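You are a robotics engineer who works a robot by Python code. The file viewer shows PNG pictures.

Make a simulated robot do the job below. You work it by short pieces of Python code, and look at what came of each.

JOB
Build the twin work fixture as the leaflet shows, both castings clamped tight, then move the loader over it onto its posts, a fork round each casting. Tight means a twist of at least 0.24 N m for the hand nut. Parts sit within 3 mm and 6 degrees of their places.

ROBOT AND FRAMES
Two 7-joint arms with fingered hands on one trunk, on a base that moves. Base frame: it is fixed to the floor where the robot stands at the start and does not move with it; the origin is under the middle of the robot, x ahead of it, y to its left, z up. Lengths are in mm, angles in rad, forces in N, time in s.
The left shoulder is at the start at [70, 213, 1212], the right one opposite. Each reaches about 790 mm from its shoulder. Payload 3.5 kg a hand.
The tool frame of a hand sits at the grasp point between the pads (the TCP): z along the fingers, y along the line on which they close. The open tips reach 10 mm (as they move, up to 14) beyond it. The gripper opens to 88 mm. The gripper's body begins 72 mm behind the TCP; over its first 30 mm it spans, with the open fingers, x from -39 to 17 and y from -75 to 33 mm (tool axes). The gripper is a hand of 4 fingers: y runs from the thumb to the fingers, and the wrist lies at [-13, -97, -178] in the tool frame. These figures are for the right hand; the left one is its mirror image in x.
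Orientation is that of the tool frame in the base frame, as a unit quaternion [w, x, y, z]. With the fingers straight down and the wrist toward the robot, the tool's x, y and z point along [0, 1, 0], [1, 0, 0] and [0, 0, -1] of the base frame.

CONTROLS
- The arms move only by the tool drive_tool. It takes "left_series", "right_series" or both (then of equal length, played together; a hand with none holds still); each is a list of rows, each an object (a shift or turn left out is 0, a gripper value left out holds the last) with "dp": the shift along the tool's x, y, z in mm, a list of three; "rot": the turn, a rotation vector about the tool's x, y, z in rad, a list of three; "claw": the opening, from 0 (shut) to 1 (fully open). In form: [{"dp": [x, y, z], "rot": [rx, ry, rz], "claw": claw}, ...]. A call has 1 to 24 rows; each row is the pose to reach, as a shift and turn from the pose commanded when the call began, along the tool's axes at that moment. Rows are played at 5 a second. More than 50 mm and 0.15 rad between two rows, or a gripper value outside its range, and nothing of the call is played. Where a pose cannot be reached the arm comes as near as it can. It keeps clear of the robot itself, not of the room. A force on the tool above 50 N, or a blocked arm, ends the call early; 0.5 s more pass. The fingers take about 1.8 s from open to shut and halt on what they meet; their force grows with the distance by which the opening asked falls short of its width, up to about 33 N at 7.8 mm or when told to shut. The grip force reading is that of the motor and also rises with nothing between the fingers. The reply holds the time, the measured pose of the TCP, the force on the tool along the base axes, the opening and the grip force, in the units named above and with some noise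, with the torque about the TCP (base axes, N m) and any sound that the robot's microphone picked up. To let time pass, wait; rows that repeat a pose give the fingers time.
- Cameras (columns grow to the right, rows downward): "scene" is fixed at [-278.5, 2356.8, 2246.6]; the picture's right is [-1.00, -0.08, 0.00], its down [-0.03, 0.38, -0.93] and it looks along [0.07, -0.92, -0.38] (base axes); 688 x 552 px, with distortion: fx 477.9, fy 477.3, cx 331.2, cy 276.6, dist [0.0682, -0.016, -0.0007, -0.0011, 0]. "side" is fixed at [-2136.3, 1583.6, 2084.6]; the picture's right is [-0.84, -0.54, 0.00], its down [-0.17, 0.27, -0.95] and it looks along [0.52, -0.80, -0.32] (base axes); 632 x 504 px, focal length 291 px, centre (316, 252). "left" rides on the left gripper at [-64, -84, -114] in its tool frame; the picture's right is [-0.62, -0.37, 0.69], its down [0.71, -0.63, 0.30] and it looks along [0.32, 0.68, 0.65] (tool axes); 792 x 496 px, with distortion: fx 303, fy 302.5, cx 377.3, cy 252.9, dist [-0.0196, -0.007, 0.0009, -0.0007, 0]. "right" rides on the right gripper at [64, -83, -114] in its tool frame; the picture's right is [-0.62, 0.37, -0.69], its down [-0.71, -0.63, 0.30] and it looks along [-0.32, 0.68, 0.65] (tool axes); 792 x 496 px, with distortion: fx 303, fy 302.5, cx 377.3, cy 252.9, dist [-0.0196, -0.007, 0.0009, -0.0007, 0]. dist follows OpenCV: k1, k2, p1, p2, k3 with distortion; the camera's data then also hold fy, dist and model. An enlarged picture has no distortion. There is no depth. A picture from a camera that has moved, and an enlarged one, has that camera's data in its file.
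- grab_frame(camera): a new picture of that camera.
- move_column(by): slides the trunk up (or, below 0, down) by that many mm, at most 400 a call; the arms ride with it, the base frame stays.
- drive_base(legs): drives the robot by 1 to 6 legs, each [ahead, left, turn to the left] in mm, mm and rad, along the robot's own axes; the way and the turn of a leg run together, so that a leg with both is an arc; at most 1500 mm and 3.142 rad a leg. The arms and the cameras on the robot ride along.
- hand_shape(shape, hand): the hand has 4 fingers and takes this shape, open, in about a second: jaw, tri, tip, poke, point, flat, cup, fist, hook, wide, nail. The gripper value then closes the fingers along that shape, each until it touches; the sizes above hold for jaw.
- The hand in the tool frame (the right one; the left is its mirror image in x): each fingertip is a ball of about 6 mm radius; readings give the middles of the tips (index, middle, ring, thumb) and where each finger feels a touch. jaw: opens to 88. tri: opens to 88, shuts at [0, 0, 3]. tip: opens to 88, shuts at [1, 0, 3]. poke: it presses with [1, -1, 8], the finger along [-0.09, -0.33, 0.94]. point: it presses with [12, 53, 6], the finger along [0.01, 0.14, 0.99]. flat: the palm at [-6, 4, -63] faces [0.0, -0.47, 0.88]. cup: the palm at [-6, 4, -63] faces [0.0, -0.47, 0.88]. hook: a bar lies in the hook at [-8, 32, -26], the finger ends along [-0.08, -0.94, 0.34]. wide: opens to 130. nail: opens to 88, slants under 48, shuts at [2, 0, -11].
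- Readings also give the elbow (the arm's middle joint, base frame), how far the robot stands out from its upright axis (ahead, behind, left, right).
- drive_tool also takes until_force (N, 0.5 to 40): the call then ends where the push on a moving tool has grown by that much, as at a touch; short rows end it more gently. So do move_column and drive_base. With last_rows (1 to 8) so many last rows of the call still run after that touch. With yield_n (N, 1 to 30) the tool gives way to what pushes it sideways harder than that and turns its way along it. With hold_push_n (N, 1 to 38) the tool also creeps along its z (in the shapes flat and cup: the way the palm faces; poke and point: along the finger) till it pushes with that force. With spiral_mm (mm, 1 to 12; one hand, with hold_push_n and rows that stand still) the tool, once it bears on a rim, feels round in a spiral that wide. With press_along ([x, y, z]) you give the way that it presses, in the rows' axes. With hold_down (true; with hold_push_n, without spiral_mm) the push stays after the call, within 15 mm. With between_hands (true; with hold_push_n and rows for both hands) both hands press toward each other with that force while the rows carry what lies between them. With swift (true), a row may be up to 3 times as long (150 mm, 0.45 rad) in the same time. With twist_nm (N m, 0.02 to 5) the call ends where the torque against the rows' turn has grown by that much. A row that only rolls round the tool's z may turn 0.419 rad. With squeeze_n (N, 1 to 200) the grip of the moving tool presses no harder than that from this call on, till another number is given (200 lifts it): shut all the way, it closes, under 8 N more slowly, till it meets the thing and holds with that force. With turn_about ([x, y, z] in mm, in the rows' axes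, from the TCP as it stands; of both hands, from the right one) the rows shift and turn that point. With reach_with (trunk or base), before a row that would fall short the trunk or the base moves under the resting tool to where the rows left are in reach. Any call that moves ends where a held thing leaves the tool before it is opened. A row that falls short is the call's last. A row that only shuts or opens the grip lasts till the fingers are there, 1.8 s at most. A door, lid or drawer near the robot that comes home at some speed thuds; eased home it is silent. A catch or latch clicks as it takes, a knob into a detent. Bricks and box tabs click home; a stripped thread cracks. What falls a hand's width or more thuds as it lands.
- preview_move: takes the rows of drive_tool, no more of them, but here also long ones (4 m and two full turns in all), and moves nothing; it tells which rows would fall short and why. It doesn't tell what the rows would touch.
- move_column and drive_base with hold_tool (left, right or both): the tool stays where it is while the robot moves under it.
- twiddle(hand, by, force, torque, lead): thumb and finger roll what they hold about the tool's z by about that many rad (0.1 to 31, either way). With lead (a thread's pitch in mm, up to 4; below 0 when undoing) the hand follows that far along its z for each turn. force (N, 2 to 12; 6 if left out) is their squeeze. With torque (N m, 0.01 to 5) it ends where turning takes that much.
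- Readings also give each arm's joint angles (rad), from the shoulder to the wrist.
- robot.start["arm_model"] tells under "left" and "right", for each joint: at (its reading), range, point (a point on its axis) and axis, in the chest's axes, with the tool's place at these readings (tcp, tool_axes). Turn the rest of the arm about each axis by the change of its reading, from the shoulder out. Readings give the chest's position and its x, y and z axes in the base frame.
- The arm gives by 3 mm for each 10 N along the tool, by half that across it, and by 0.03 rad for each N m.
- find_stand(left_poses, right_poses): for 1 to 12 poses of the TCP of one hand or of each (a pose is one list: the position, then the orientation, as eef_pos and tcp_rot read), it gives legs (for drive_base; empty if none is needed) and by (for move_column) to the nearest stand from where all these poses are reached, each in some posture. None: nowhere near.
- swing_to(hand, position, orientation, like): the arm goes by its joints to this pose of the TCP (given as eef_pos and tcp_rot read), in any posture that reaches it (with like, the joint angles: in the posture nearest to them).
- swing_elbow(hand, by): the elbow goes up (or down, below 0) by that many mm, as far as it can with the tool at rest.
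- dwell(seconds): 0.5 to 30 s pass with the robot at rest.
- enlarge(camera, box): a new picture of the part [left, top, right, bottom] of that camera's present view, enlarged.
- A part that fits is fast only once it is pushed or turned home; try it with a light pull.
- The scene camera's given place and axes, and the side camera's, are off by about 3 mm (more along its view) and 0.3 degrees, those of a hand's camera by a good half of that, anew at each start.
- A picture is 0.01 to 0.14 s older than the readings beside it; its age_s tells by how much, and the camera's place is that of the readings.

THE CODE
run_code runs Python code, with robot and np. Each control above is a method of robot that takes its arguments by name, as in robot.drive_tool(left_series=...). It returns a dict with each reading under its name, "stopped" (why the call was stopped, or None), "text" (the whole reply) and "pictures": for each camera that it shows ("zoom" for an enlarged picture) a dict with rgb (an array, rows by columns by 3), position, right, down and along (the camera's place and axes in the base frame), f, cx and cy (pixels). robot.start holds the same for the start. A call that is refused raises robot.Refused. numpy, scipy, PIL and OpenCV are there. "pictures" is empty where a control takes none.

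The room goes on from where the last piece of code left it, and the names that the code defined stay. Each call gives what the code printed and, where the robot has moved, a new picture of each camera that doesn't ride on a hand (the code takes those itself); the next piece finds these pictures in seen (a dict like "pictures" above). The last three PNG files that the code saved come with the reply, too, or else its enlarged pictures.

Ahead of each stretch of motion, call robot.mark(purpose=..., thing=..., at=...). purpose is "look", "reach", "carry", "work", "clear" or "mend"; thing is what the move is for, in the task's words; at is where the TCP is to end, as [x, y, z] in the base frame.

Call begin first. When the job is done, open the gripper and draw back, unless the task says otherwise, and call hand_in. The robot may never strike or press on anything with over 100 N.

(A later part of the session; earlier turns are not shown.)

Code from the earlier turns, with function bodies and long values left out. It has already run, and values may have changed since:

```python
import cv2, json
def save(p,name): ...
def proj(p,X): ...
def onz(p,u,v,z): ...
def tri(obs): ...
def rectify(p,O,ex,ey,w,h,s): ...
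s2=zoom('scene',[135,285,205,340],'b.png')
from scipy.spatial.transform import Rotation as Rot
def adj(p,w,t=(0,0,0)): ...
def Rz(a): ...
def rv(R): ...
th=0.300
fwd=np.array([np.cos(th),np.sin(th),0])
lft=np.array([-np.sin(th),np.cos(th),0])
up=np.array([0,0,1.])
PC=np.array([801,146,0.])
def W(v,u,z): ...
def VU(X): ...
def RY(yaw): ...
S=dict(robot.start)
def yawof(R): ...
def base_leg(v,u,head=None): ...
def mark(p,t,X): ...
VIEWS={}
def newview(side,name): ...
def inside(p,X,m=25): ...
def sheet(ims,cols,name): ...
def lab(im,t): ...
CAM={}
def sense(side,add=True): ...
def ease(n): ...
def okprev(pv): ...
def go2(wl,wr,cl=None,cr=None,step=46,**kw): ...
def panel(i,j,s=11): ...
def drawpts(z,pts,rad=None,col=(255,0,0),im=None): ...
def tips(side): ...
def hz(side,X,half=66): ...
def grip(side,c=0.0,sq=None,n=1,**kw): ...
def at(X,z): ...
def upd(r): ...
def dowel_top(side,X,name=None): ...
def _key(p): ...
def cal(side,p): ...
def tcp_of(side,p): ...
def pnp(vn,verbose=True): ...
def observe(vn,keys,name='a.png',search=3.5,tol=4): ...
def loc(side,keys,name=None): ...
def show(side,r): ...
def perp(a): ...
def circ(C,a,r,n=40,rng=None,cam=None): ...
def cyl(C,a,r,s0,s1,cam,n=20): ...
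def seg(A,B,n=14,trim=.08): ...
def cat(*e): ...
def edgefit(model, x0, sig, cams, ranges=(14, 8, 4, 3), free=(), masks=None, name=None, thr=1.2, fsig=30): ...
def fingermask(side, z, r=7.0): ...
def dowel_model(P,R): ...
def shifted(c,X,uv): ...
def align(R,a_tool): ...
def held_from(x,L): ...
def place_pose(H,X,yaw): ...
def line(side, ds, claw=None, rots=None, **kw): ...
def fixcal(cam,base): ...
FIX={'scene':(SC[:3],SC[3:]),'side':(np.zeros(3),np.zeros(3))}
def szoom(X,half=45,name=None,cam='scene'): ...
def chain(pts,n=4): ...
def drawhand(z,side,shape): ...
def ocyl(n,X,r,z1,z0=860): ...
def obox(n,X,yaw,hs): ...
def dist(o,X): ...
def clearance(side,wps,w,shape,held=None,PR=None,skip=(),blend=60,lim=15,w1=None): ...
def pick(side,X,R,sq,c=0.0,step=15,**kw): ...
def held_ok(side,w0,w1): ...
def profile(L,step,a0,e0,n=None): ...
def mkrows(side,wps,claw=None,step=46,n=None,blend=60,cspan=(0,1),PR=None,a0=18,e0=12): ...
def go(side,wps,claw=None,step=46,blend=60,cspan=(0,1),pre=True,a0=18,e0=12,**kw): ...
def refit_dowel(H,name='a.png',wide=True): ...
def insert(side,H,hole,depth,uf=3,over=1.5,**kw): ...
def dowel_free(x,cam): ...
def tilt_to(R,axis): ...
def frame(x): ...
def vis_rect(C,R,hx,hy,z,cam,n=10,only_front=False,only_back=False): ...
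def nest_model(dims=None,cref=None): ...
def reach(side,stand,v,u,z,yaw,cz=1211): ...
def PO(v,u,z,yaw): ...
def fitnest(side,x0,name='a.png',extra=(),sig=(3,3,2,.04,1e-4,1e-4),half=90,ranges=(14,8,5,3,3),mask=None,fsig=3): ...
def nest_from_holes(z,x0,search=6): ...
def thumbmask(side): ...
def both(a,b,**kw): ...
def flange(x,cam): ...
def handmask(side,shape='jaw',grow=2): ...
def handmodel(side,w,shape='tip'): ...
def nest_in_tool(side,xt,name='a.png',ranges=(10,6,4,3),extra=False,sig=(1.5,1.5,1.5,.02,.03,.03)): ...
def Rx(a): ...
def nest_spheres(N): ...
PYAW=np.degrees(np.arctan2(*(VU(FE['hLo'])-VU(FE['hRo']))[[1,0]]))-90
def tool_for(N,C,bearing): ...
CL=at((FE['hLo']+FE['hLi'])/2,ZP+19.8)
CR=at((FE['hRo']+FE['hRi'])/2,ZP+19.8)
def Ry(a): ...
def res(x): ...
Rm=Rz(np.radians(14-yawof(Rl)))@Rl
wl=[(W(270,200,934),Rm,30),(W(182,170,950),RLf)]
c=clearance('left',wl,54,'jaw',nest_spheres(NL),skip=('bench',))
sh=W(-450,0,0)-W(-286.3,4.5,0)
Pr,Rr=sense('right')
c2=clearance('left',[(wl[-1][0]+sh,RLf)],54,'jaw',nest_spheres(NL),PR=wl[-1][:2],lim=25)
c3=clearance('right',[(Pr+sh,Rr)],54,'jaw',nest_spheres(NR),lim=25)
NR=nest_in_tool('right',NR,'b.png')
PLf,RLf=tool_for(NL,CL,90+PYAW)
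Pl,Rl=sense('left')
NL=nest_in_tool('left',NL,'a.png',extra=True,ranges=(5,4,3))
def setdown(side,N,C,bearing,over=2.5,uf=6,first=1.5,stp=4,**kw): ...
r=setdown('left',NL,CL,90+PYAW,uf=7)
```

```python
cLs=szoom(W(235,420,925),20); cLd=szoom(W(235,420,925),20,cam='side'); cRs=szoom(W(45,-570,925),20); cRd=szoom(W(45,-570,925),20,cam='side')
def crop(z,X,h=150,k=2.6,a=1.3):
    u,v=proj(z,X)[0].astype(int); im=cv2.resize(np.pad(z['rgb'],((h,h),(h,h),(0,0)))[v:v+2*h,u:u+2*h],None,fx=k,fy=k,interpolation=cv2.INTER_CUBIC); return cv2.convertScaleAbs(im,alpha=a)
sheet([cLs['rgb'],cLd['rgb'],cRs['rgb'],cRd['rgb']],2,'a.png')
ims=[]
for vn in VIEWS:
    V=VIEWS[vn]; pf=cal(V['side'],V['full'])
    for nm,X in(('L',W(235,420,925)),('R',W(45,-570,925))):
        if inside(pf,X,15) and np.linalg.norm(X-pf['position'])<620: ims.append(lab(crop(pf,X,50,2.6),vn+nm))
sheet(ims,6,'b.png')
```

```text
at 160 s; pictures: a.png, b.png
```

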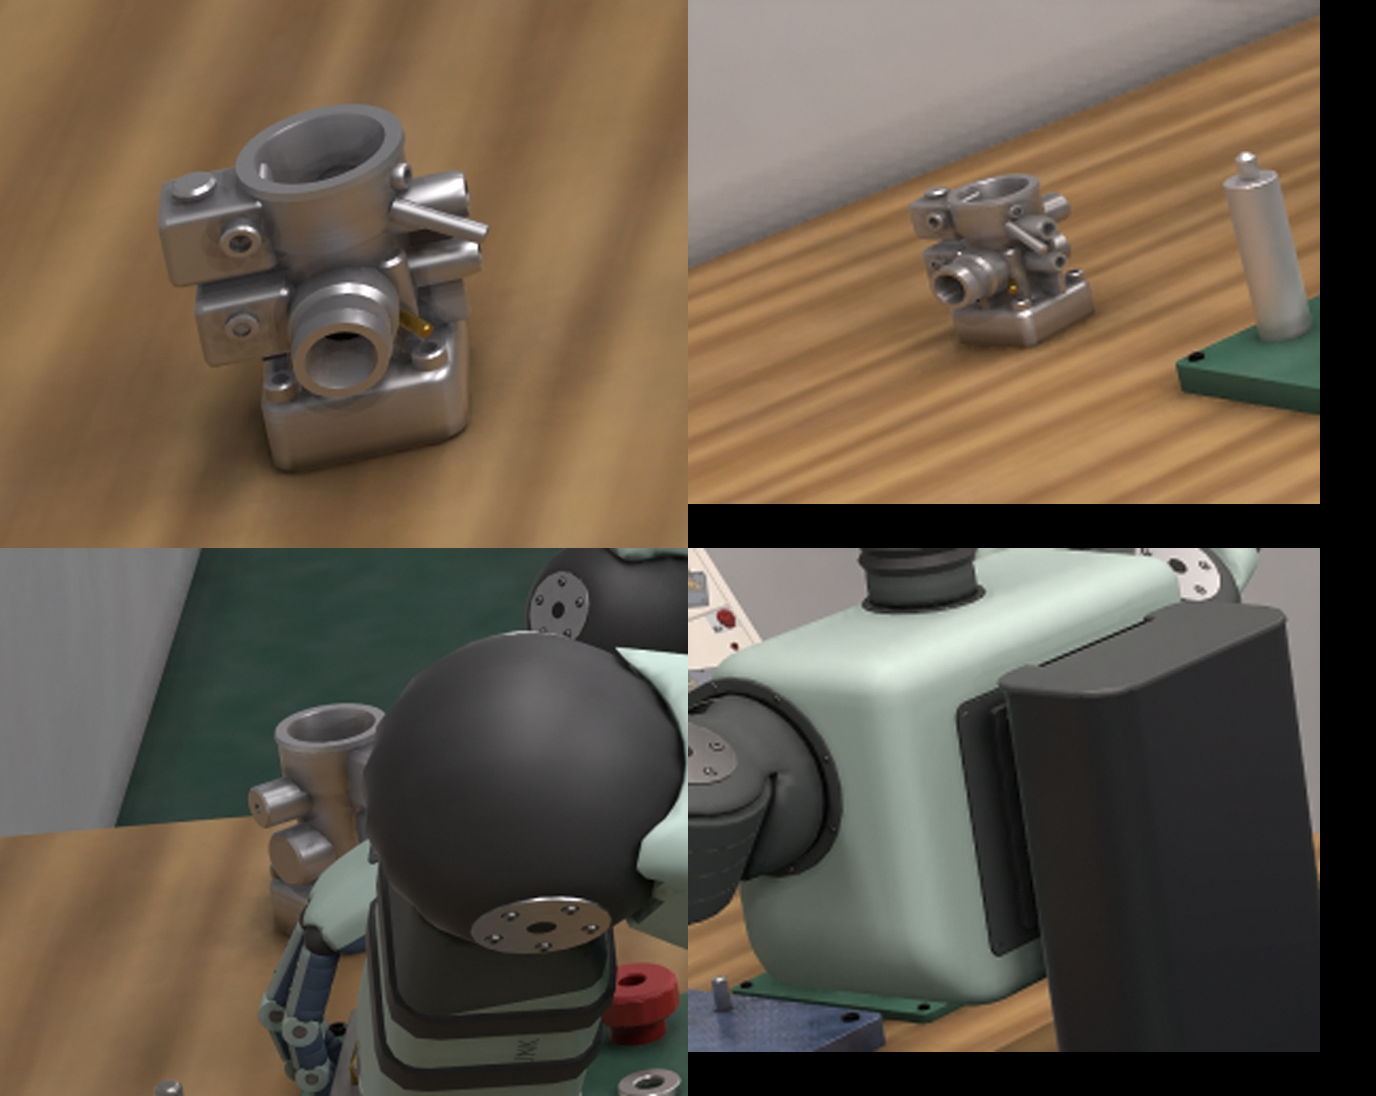

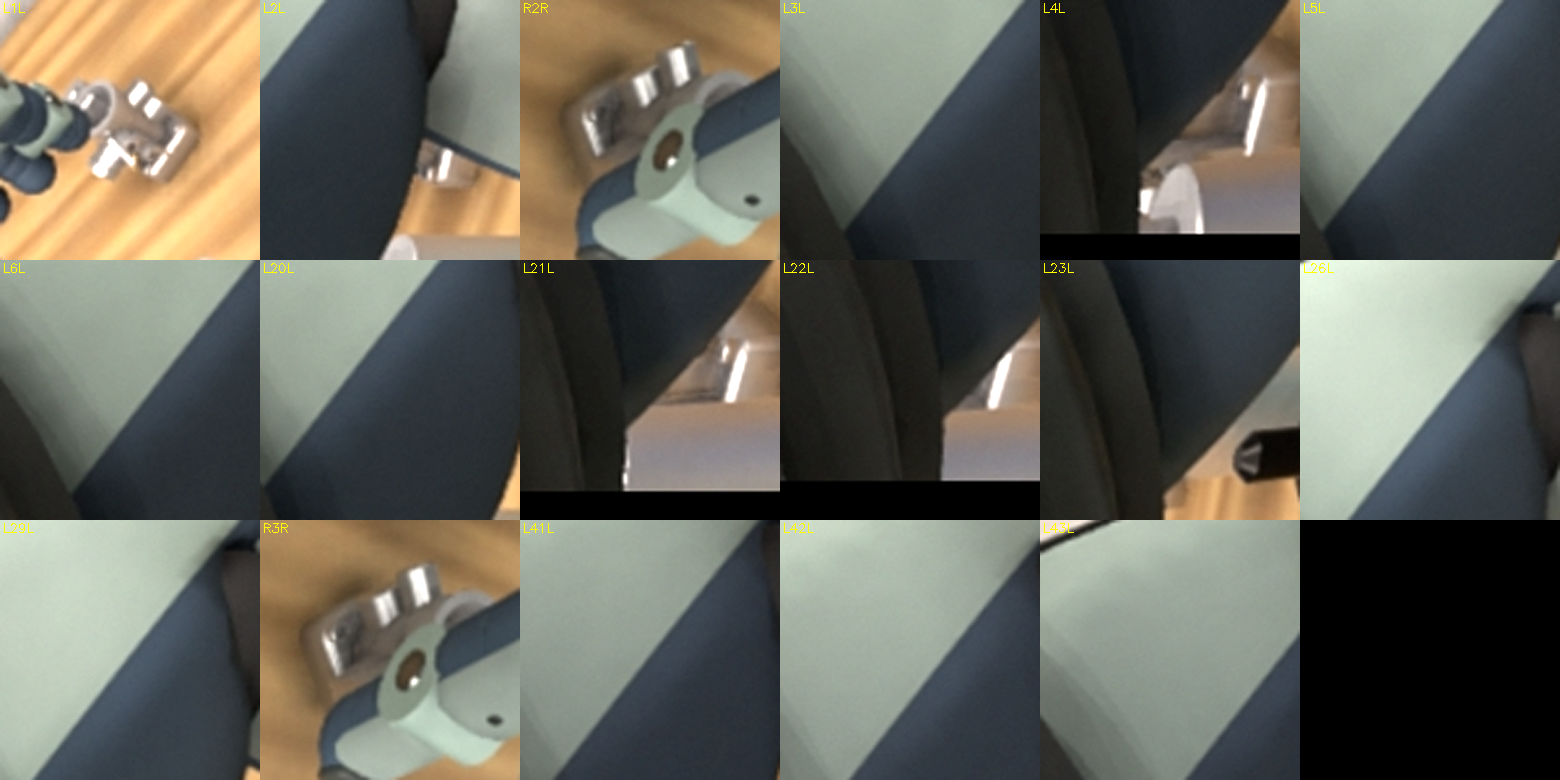

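```python
pts={'ring':((321,151),(307,186)),'screwtop':((194,185),(248,192)),'spigot':((341,361),(262,288)),'side screw':((240,241),(246,220)),'low screw':((240,328),(248,264)),'set':((402,177),(327,211)),'pipe tip':((487,230),(357,249)),'boss up':((465,190),(359,228)),'boss low':((479,261),(371,261)),'bolt':((430,349),(333,300)),'brass':((427,330),(324,290))}
CP={}
for k,(a,b) in pts.items():
    X,e=tri([(cLs,*a),(cLd,*b)]); CP[k]=X; print('%-10s'%k,VU(X),e)
def ring_model(x,cam): return cat(circ(x[:3],up,x[3],48),circ(x[:3],up,x[4],40))
xr,sd=edgefit(ring_model,np.array([*CP['ring'],21,17]),np.array([3,3,3,1,1.]),[cLs,cLd],ranges=(6,4,3),name='a.png'); print(VU(xr[:3]),xr[3:],sd)
b1=onz(cLs,292,471,880); b2=onz(cLs,455,437,880); d=VU(b1)-VU(b2); print('base edge bearing',np.degrees(np.arctan2(d[1],d[0])),VU(b1),VU(b2))
zS2=adj({k:v for k,v in s2.items()},*FIX['scene']); Xr=onz(zS2,306,90,xr[2]); print('right ring',VU(Xr),'screw',VU(onz(zS2,343,101,CP['screwtop'][2])))
```

```text
ring       [236.2  417.7  970.87] [1.71, 1.71]
screwtop   [268.31 427.88 969.15] [0.15, 0.15]
spigot     [229.57 460.77 926.83] [0.71, 0.71]
side screw [254.77 442.51 958.8 ] [0.68, 0.68]
low screw  [258.95 444.82 931.22] [0.6, 0.6]
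set        [214.49 424.69 961.97] [0.47, 0.47]
pipe tip   [194.21 427.47 941.98] [0.01, 0.01]
boss up    [200.29 419.1  950.93] [0.01, 0.01]
boss low   [200.47 417.86 927.43] [1.58, 1.58]
bolt       [213.51 434.75 909.47] [0.5, 0.5]
brass      [212.05 439.08 918.5 ] [0.14, 0.14]
[236.55 418.77 970.65] [21.99 17.23] [0.13 0.16 0.12 0.06 0.07]
base edge bearing 8.974523815407503 [253.64 444.76 880.  ] [210.84 438.   880.  ]
right ring [  46.97 -576.08  970.65] screw [  22.42 -556.3   969.15]
at 160 s; pictures: a.png
```

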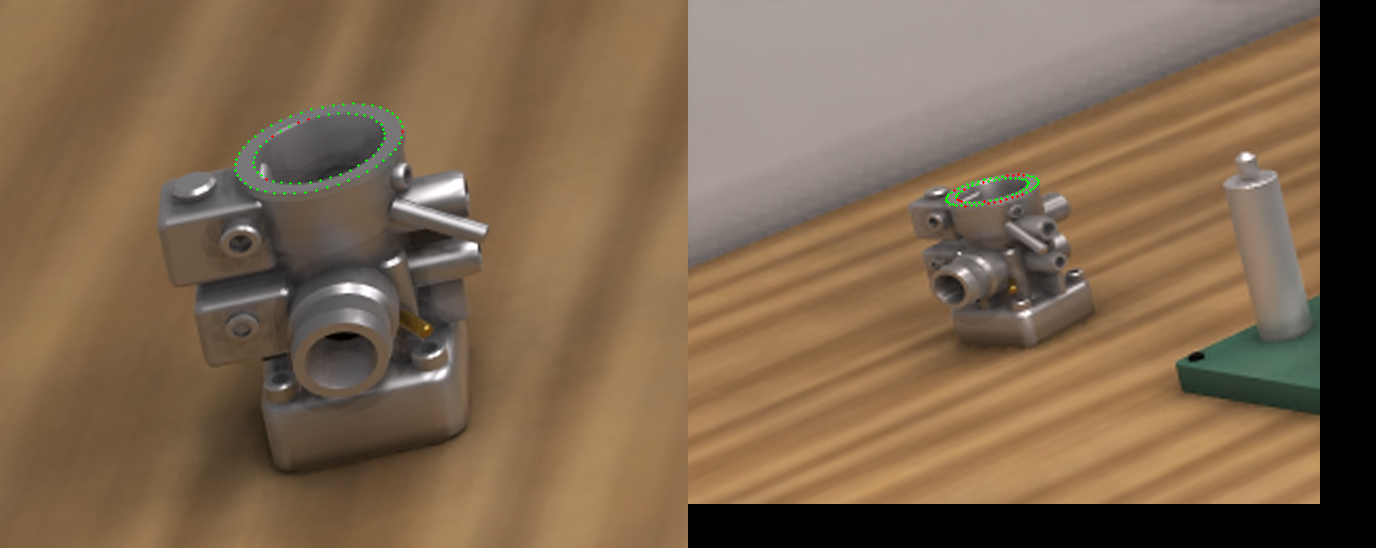

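```python
for j in [('R-125','right',47,-576,963,-125),('R-135','right',47,-576,963,-135),('R-125 up','right',47,-576,1030,-125),('Rplace10','right',1,-169,1005,10),('Rplace0','right',1,-169,1040,0),('L-70','left',236,419,963,-70),('L-80','left',236,419,963,-80),('Lplace10','left',4,167,1005,10)]:
    print('%-10s'%j[0],[reach(j[1],s,*j[2:]) for s in((-452,-4),(-350,-4),(-320,-4),(-320,40),(-290,-4))])
obox('nestL',at(CL,912),PYAW,(27,47,10)); obox('bossL',at(CL,928),PYAW,(19,19,7))
ocyl('castL',xr[:3],46,971); ocyl('castR',Xr,46,971)
mark('clear','nest',CL+[0,0,60])
r=grip('left',64/88)
Pl,Rl=sense('left'); Pr,Rr=sense('right'); PRf,RRf=tool_for(NR,CR,90+PYAW)
wl=[(at(Pl,985),Rl,30),(W(50,230,1050),RY(-25),50),(W(88,405,1062),RY(-70))]
wr=[(at(Pr,948)+lft*25,Rr,25),(PRf+[0,0,34]-lft*20,RRf,10),(PRf+[0,0,30],RRf)]
c1=clearance('left',wl,64,'jaw',skip=('plate','nestL')); c2=clearance('right',wr,54,'jaw',nest_spheres(NR),skip=('plate',))
n=max(len(mkrows('left',wl,step=26,a0=8)),len(mkrows('right',wr,step=12,a0=3,e0=3)))
a=mkrows('left',wl,step=26,a0=8,n=n,claw=.8,cspan=(.3,1)); b=mkrows('right',wr,step=12,a0=3,e0=3,n=n); pv=robot.preview_move(left_series=a,right_series=b); print(n,pv['text'][:100])
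```

```text
R-125      ['0.38', '0.29', '0.30', '0.29', '0.28']
R-135      ['0.32', '0.28', '0.28', '0.28', '0.28']
R-125 up   ['0.34', '0.27', '0.28', '0.26', '0.29']
Rplace10   ['0.24', '  - ', '  - ', '  - ', '  - ']
Rplace0    ['0.23', '  - ', '  - ', '  - ', '  - ']
L-70       ['  - ', '0.36', '0.78', '0.96', '0.91']
L-80       ['  - ', '  - ', '0.58', '0.79', '0.75']
Lplace10   ['0.24', '  - ', '  - ', '  - ', '  - ']
left vuz [  4.63 166.85 914.43] yaw -0.8 tilt [-2.76 -0.14] F [-0.05  0.85  0.5 ] M [0.02, 0.05, 0.02] w 63.6 gf 0.1 stop: None t 162.7
    left_mean force : [0.13, 0.23, -1.43]
[[-5.2, 38.4, 2.4], [8.8, 39.1, 2.9], [23.0, 37.5, -0.1], [0.8, -38.6, 1.8]]
clearance {'studL': (0.7, '0%', [7, -67, -99]), 'bossL': (5.7, '0%', [-4, -35, -26])}
clearance {'straps': (14.9, '0%', 'held'), 'd3': (5.6, '100%', 'held'), 'studR': (8.8, '97%', [6, 41, -33]), 'd4': (5.6, '100%', 'held')}
20 every row is in reach
left fingertips at the last pose, as now bent (base frame): [[784.0, 524.0, 10
at 163 s; pictures: scene, side
```

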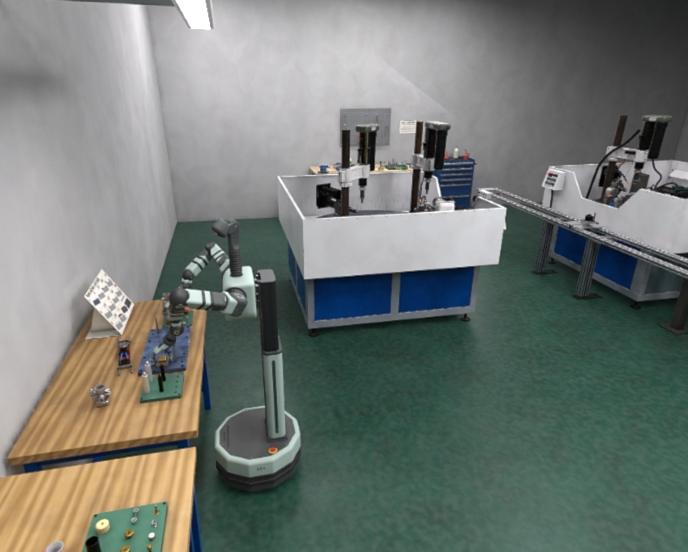

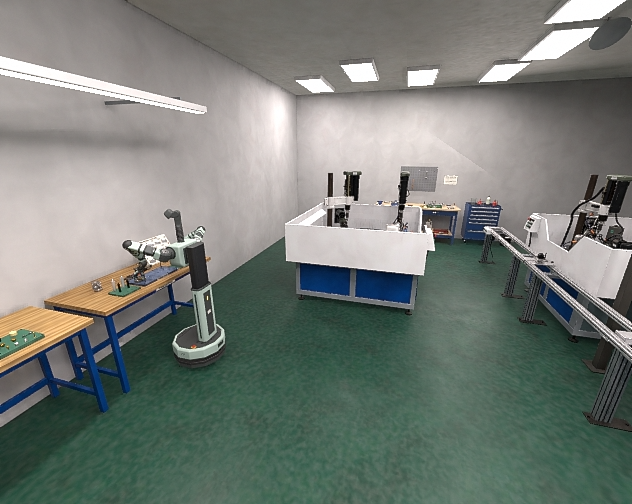

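```python
mark('carry','nest',PRf)
r=both(a,b); assert r['stopped'] is None
vn=loc('right',['postR','bFr','bNr','postL'],'b.png')
NR=nest_in_tool('right',NR,'a.png',extra=True,ranges=(10,6,4,3)); print('target',VU(CR),90+PYAW)
sheet([szoom(CL,20)['rgb'],szoom(CR+[0,0,20],20,cam='side')['rgb']],2,'c.png')
```

```text
left vuz [  88.49  402.99 1060.81] yaw -70.1 tilt [ 0.41 -0.27] F [-0.15 -0.48 -0.1 ] M [-0.01, 0.01, 0.01] w 68.6 gf 0.1 stop: None t 167.9
right vuz [  -0.39 -167.88  943.66] yaw 1.1 tilt [-0.4  0.7] F [ 0.1  -0.03 -9.1 ] M [0.0, 0.0, -0.01] w 38.8 gf 33.6 stop: None t 167.9
    right_touch : [[4.6, 26.9, 4.0], [-10.1, 27.8, 3.1], [-22.6, 26.5, -0.7], [-0.5, -27.0, 3.0]]
R44 corr [-0.33  0.32  0.03  0.58  1.05 -0.22] {'postR': 0.05, 'bFr': 0.08}
nest [   0.63 -168.91  951.63] bearing 90.84766406335113 tilt [-1.22 -0.15] sd [0.14 0.04 0.21] [ 2.98 -2.89]
in tool [ 0.14  1.56 -7.73] rot [-0.15 -1.9   0.19]
target [   0.99 -168.74  922.08] 89.45800905566568
at 168 s; pictures: scene, side, b.png, a.png, c.png
```

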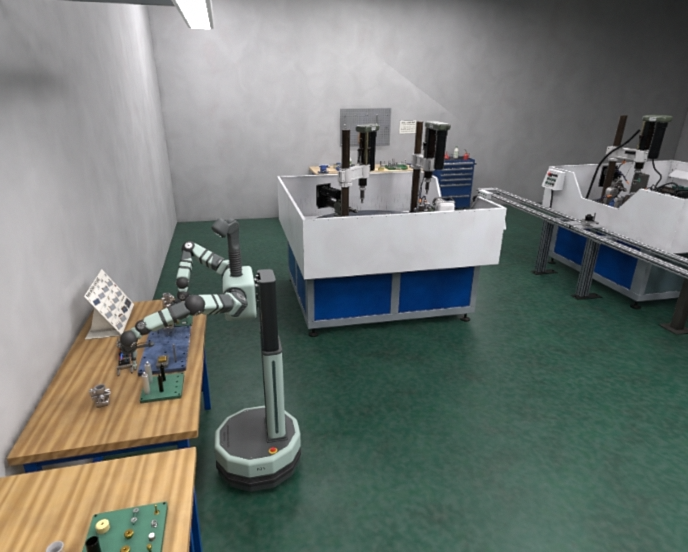

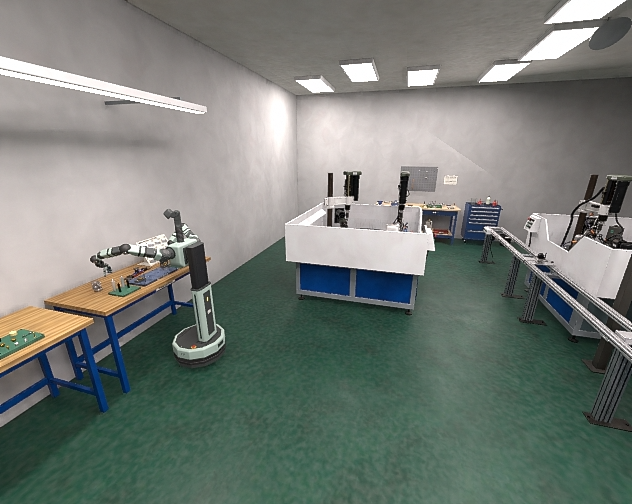

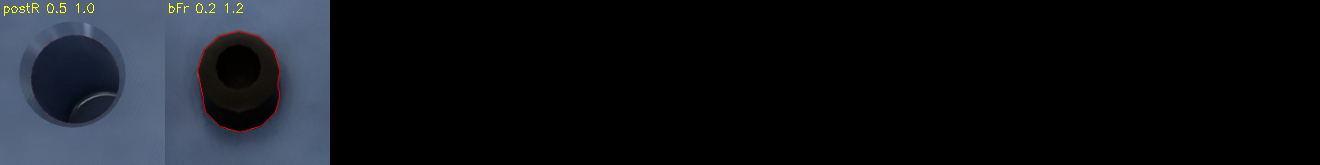

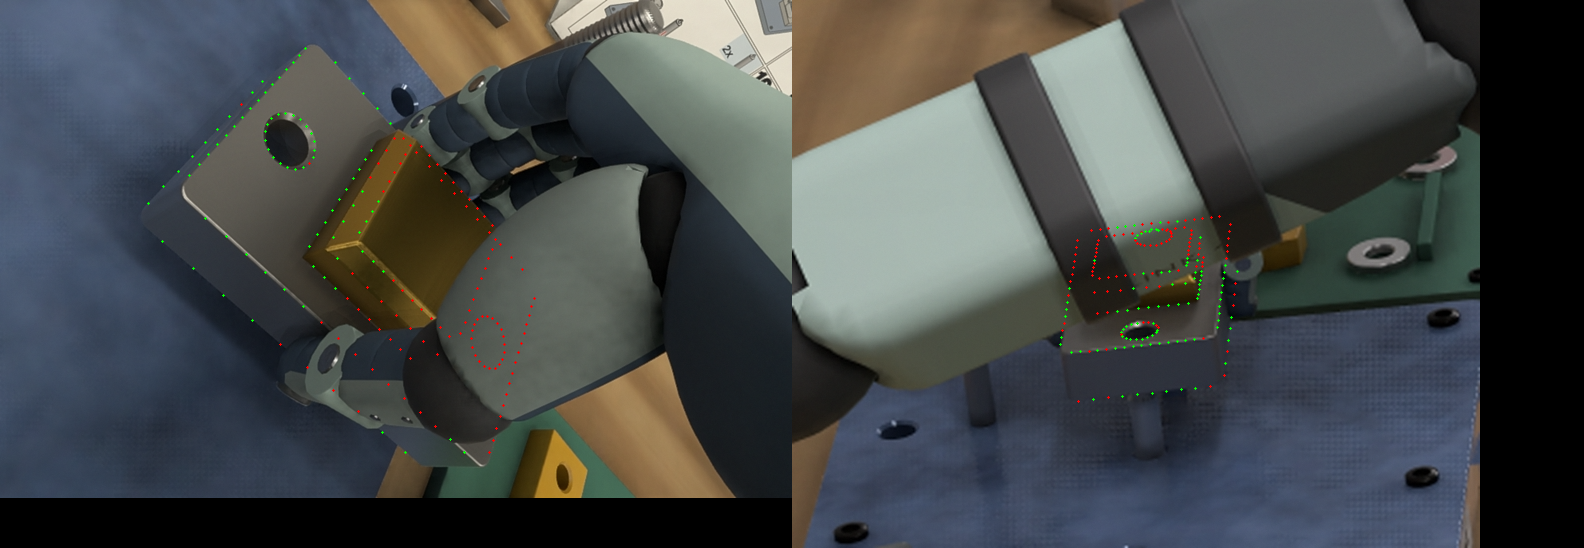

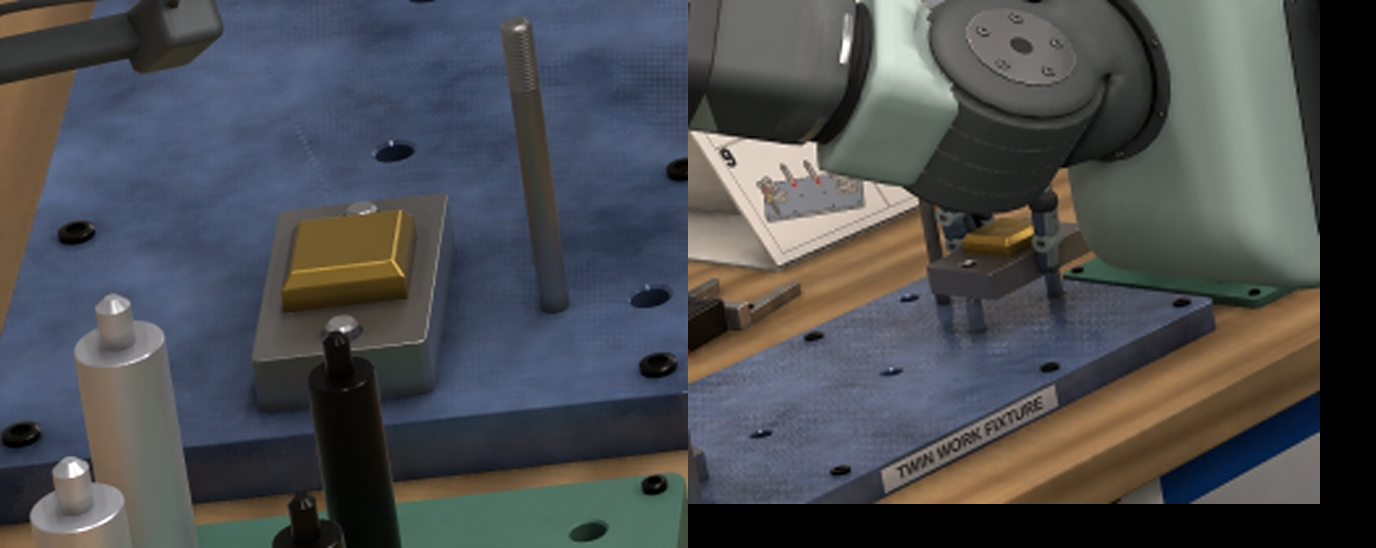

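```python
P,R=sense('right'); C=P+R@NR[0]; Rn=R@NR[1]; tl=np.cross(up,Rn[:,2]); R0_=Rot.from_rotvec(-tl).as_matrix()@Rn
x=fitnest('right',[*C,np.arctan2(R0_[1,0],R0_[0,0])-th,tl[0],tl[1]],'a.png',extra=[szoom(C,20,cam='side')],sig=(1.5,1.5,1.5,.02,.03,.03),half=190,ranges=(6,4,3),mask=handmask('right'))
C,Rn=frame(x); NR=(R.T@(C-P),R.T@Rn)
r=setdown('right',NR,CR,90+PYAW,uf=7,over=3.5)
vn=loc('right',['postR','bFr','bNr'])
NR2=nest_in_tool('right',NR,'b.png',ranges=(8,5,4,3)); print('target',VU(CR),90+PYAW)
```

```text
nest [   0.75 -168.94  951.44] bearing 90.91635352786702 tilt [-1.13 -0.08] sd [0.15 0.04 0.22] [ 0.61 -1.52]
shift [0.28 0.39 0.  ] rot [ 1.13  0.07 -1.46] down 29.372853201952694
right vuz [   0.14 -169.15  913.65] yaw -0.2 tilt [-0.1   2.22] F [ 2.39  1.98 -4.8 ] M [0.02, 0.02, 0.09] w 38.8 gf 33.0 stop: None t 170.2
    right_touch : [[5.5, 28.3, 4.1], [-10.5, 26.2, 2.8], [-23.5, 26.9, 0.2], [1.4, -27.6, 3.1]]
R45 corr [-0.23  0.22  0.1   0.47  0.51 -0.07] {'postR': 0.03, 'bFr': 0.05}
nest [   1.63 -169.3   921.72] bearing 87.94814856092387 tilt [-0.66 -0.23] sd [0.13 0.04 0.17] []
in tool [ 0.84  1.69 -7.84] rot [-0.18 -2.91  1.83]
target [   0.99 -168.74  922.08] 89.45800905566568
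at 170 s; pictures: scene, side, a.png, b.png
```

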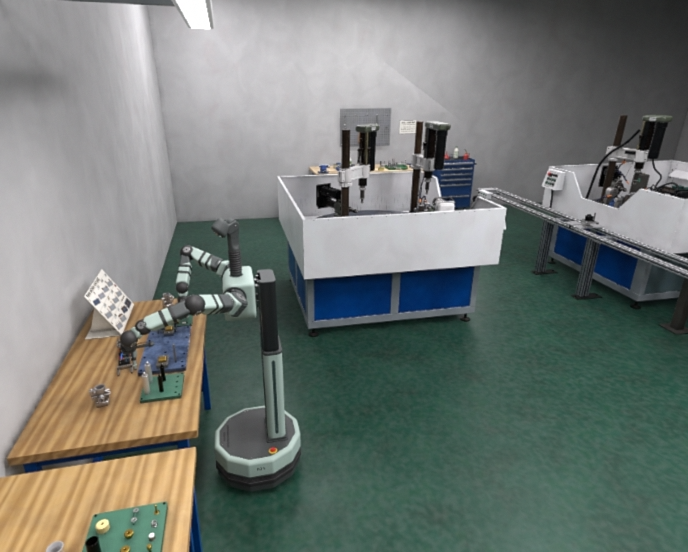

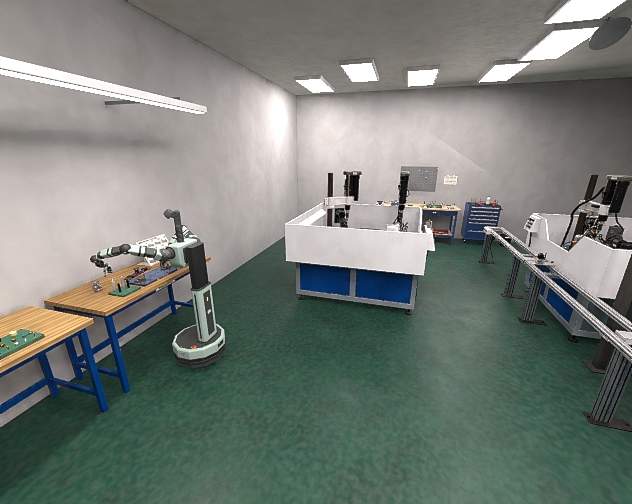

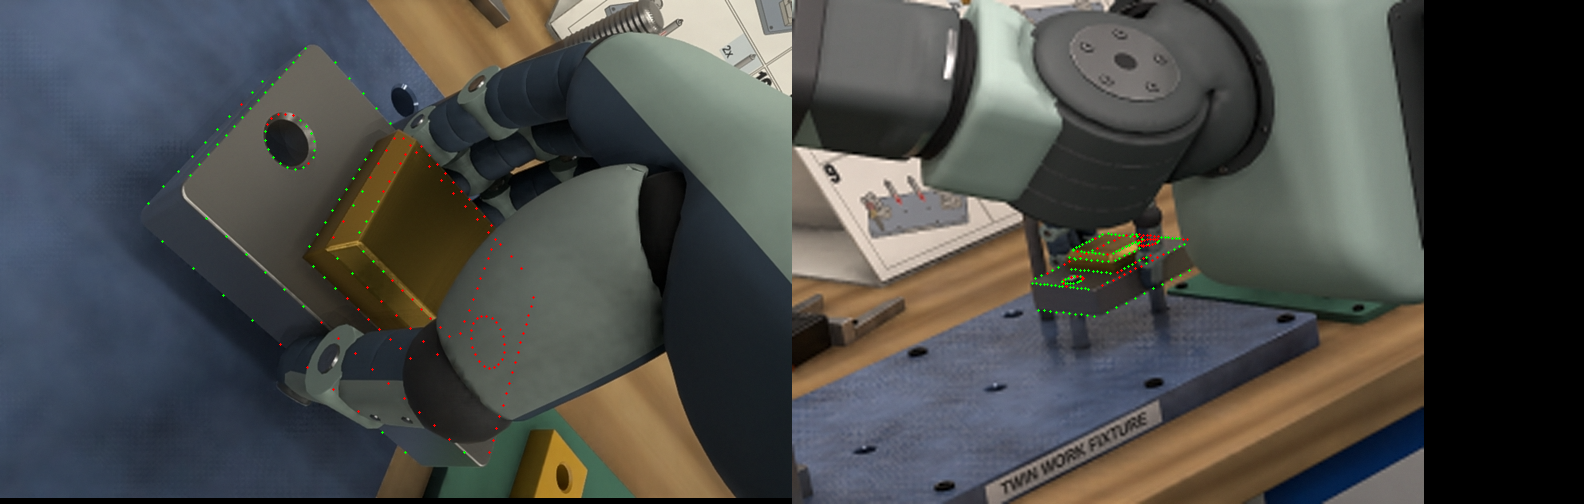

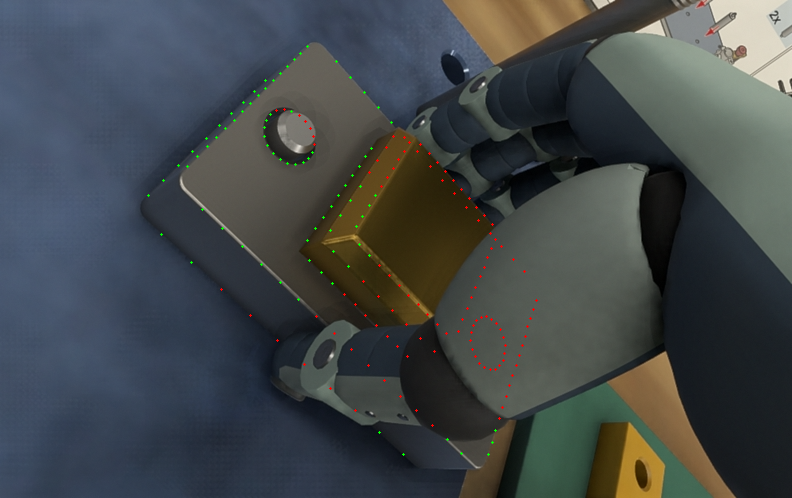

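```python
obox('nestR',at(CR,912),PYAW,(27,47,10)); obox('bossR',at(CR,928),PYAW,(19,19,7))
Pr,Rr=sense('right'); yR=134.5+95-360
wr=[(at(Pr,962)-fwd*3,Rr,20),(W(5,-330,1005),RY(-45),80),(at(Xr,1012),RY(yR))]
c=clearance('right',wr,62,'jaw',skip=('plate','nestR')); assert c>2
assert okprev(robot.preview_move(right_series=mkrows('right',wr,a0=8)))
mark('clear','nest',CR+[0,0,45])
r=grip('right',62/88)
mark('reach','casting',at(Xr,962))
r=go('right',wr,a0=8)
r=upd(robot.hand_shape(shape='tri',hand='right')); print(S['right_fingertips'],S['right_joint angles'],S['right_elbow'])
sense('right'); VC=newview('right','R%d'%(len(VIEWS)+10)); save(VC['full'],'a.png'); zc=hz('right',Xr-[0,0,35],130); save(zc,'b.png'); _=szoom(Xr,25,'c.png')
```

```text
clearance {'studR': (6.0, '0%', [6, 44, -33]), 'bossR': (6.9, '0%', [4, -34, -26])}
right vuz [   1.23 -169.55  914.68] yaw -0.4 tilt [-0.09  2.1 ] F [-0.79  0.14 -0.5 ] M [-0.01, -0.01, -0.02] w 65.9 gf 0.1 stop: None t 172.5
    right_mean force : [0.43, 0.09, -1.76]
[[5.6, 40.7, 3.5], [-8.7, 38.8, 3.3], [-23.1, 38.5, 0.0], [-0.8, -38.2, 3.1]]
right vuz [  44.86 -577.37 1008.82] yaw -130.6 tilt [ 0.05 -0.26] F [-0.39  0.43  0.6 ] M [0.0, 0.02, -0.01] w 63.0 gf 0.0 stop: None t 177.8
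[[7.1, 49.4, 2.4], [-7.7, 50.3, 3.5], [-20.5, -5.8, -43.9], [-0.4, -49.9, 1.4]] [1.71, 0.34, -0.363, 0.506, 1.073, -1.222, 0.846] [796.6, -195.5, 1228.6]
at 179 s; pictures: scene, side, a.png, b.png, c.png
```

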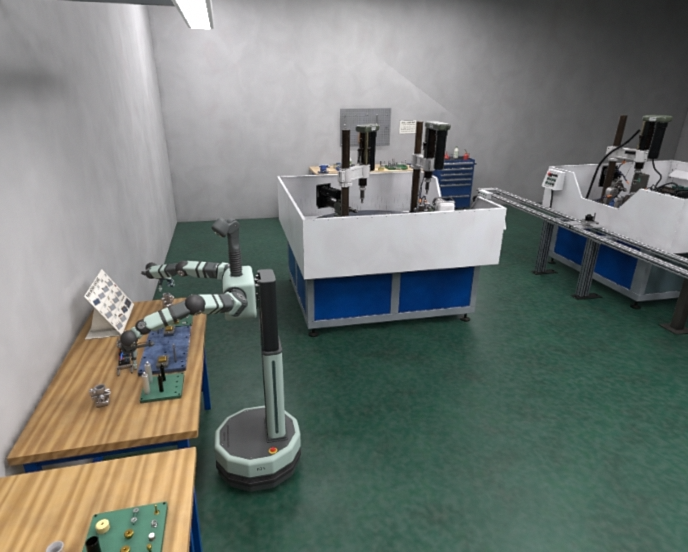

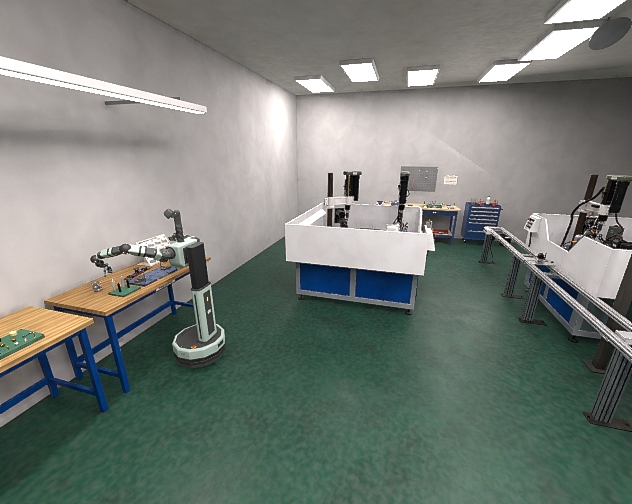

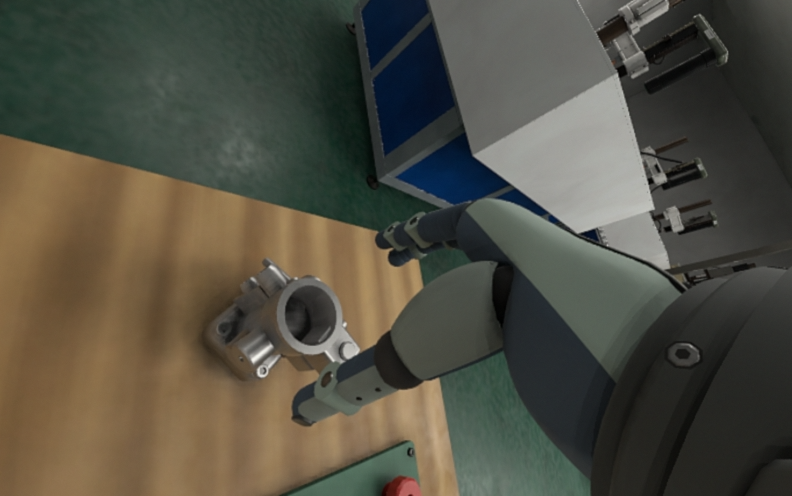

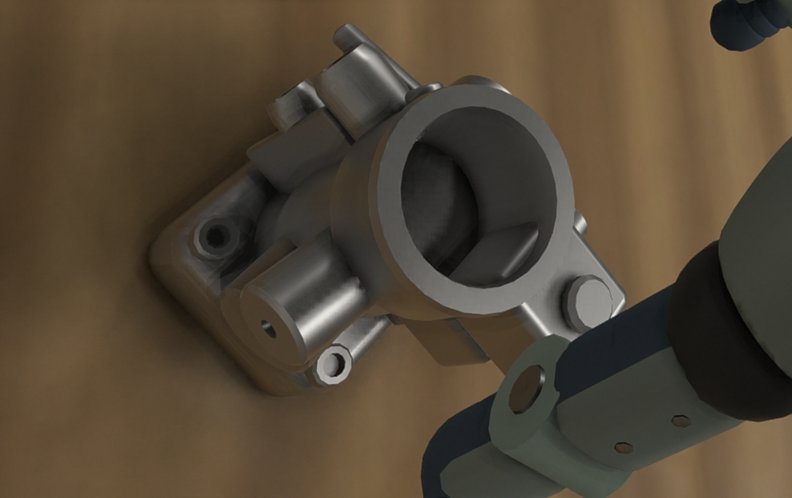

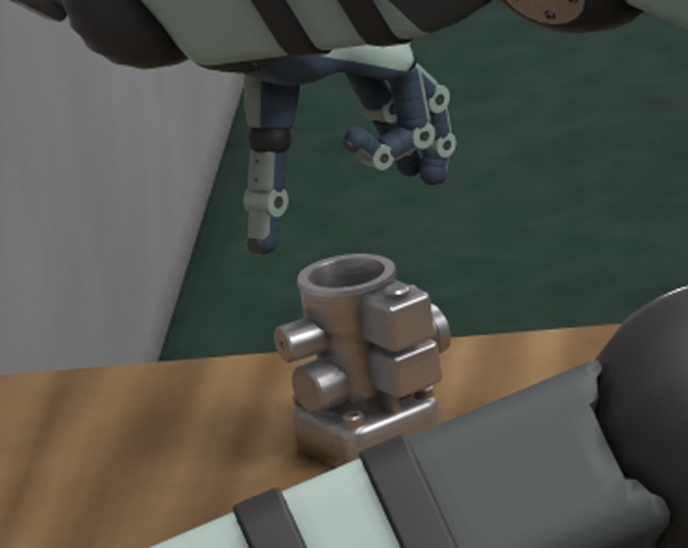

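```python
zcs=szoom(Xr,25)
Xc,e=tri([(zc,269,328),(zcs,283,342)]); Xs,e2=tri([(zc,587,303),(zcs,399,290)]); print(VU(Xc),e,VU(Xs),e2)
xr2,sd=edgefit(ring_model,np.array([*onz(zc,478,200,970.6),22,17.2]),np.array([3,3,2,.1,.1]),[zc,zcs],free=(1,),fsig=5,ranges=(8,4,3)); print(VU(xr2[:3]),xr2[3:],edgefit.off)
Rc=Rz(th+np.radians(134.5)); print('screw',Rc.T@(Xs-xr2[:3]),'cyl',Rc.T@(Xc-xr2[:3]),'bolt',Rc.T@(onz(zc,217,237,xr2[2]-61.2)-xr2[:3]))
CD=np.array([*(Rc.T@(Xs-xr2[:3])),5.3,*(Rc.T@(Xc-xr2[:3])),7.3,*(Rc.T@(onz(zc,217,237,xr2[2]-61.2)-xr2[:3])),26,26,90.6])
def cast_model(dims,cref):
    C0,R0=cref
    def m(x,cam):
        C,R=frame(x); d=x[6:] if dims is None else dims; a=R[:,2]
        e=[circ(C,a,22,56),circ(C,a,17.2,44),circ(C+R@d[0:3],a,d[3],24)]
        if (R0@[0,-1,0])@(cam-C0)>0: e+=[circ(C+R@d[4:7],R[:,1],d[7],26),circ(C+R@d[4:7],R[:,1],1.5,8)]
        if (R0@[-1,-1,0])@(cam-C0)>0: e+=[circ(C+R@d[8:11],a,4,18),circ(C+R@d[8:11],a,2.1,12)]
        for nx,ny in((1,0),(0,1),(-1,0),(0,-1)):
            n=np.array([nx,ny,0.]); t=np.array([-ny,nx,0.]); b=d[11] if nx else d[12]
            if (R0@n)@(cam-(C0+R0@n*26))>3: e.append(seg(C+R@(n*b+t*19-[0,0,d[13]]),C+R@(n*b-t*19-[0,0,d[13]]),14))
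        return cat(*e)
    return m
x0=np.array([*xr2[:3],np.radians(134.5),0,0,*CD])
xc,sd=edgefit(cast_model(None,frame(x0)),x0,np.array([1,1,1,.04,1e-4,1e-4,1,1,1,.5,1,1,1,.7,1,1,1,1.5,1.5,.7]),[zc,zcs],free=(1,),fsig=5,name='a.png',ranges=(8,6,4,3,3))
print(VU(xc[:3]),np.degrees(xc[3]),xc[6:],np.degrees(sd[3]))
```

```text
[  78.26 -562.26  944.58] [0.67, 0.67] [  22.74 -559.53  967.2 ] [0.64, 0.64]
[  48.65 -581.42  970.17] [21.92 17.32] [[-0.    0.  ]
 [ 1.81  0.76]]
screw [33.77  3.14 -2.98] cyl [ -7.1  -34.55 -25.59] bolt [-20.71 -18.5  -61.2 ]
[  48.44 -581.45  969.91] 131.98532324988116 [ 32.88   3.17  -1.24   5.77  -6.23 -34.41 -26.6    7.7  -20.02 -19.14 -60.82  25.74  24.81  92.14] 0.2752558342632074
at 179 s; pictures: a.png
```

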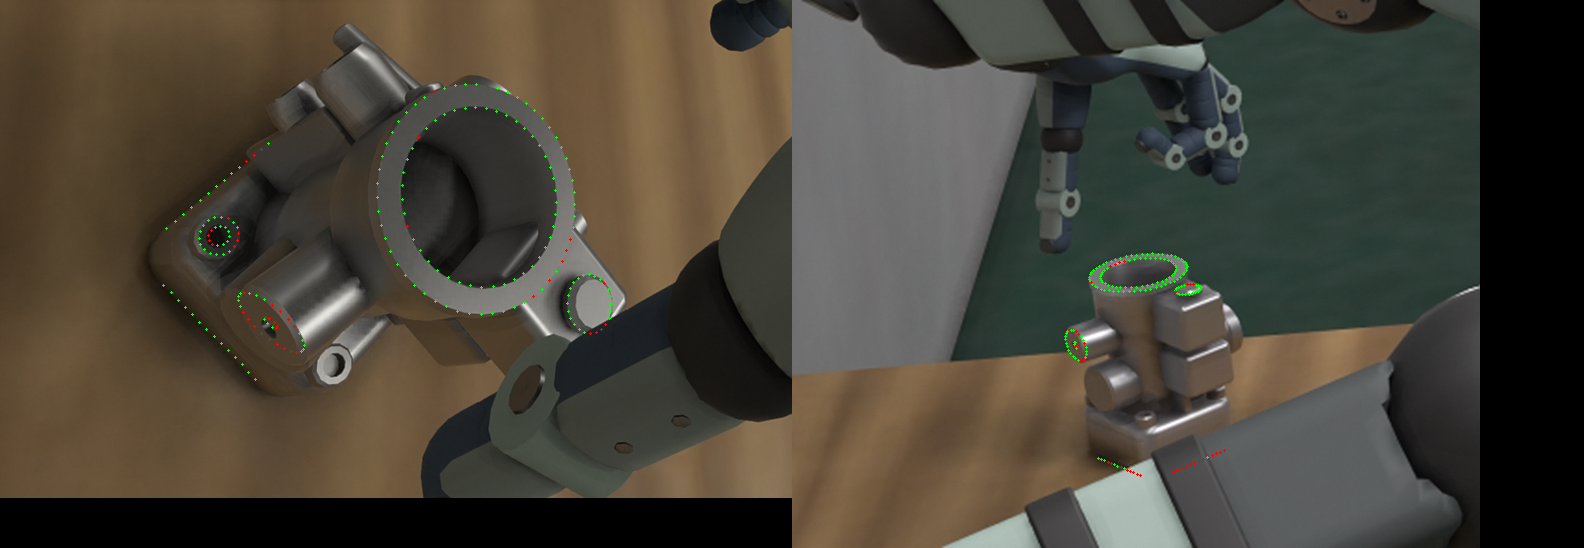

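```python
def cpatch(z,C,bear,dz,half=50,s=7,a=1.6):
    Rc=Rz(th+np.radians(bear)); im=cv2.convertScaleAbs(rectify(z,C+[0,0,dz]+Rc@[-half,half,0],Rc[:,0],-Rc[:,1],2*half,2*half,s),alpha=a)
    for k in range(-40,41,10):
        p=int((half+k)*s); im[::4,p]=(255,255,0); im[p,::4]=(255,255,0)
    return lab(im,'dz %g'%dz)
C=xr2[:3]
sheet([cpatch(zc,C,133,-1.3),cpatch(zc,C,133,-61),cpatch(zc,C,133,-66),cpatch(zc,C,133,-90)],2,'a.png')
```

```text
at 179 s; pictures: a.png
```

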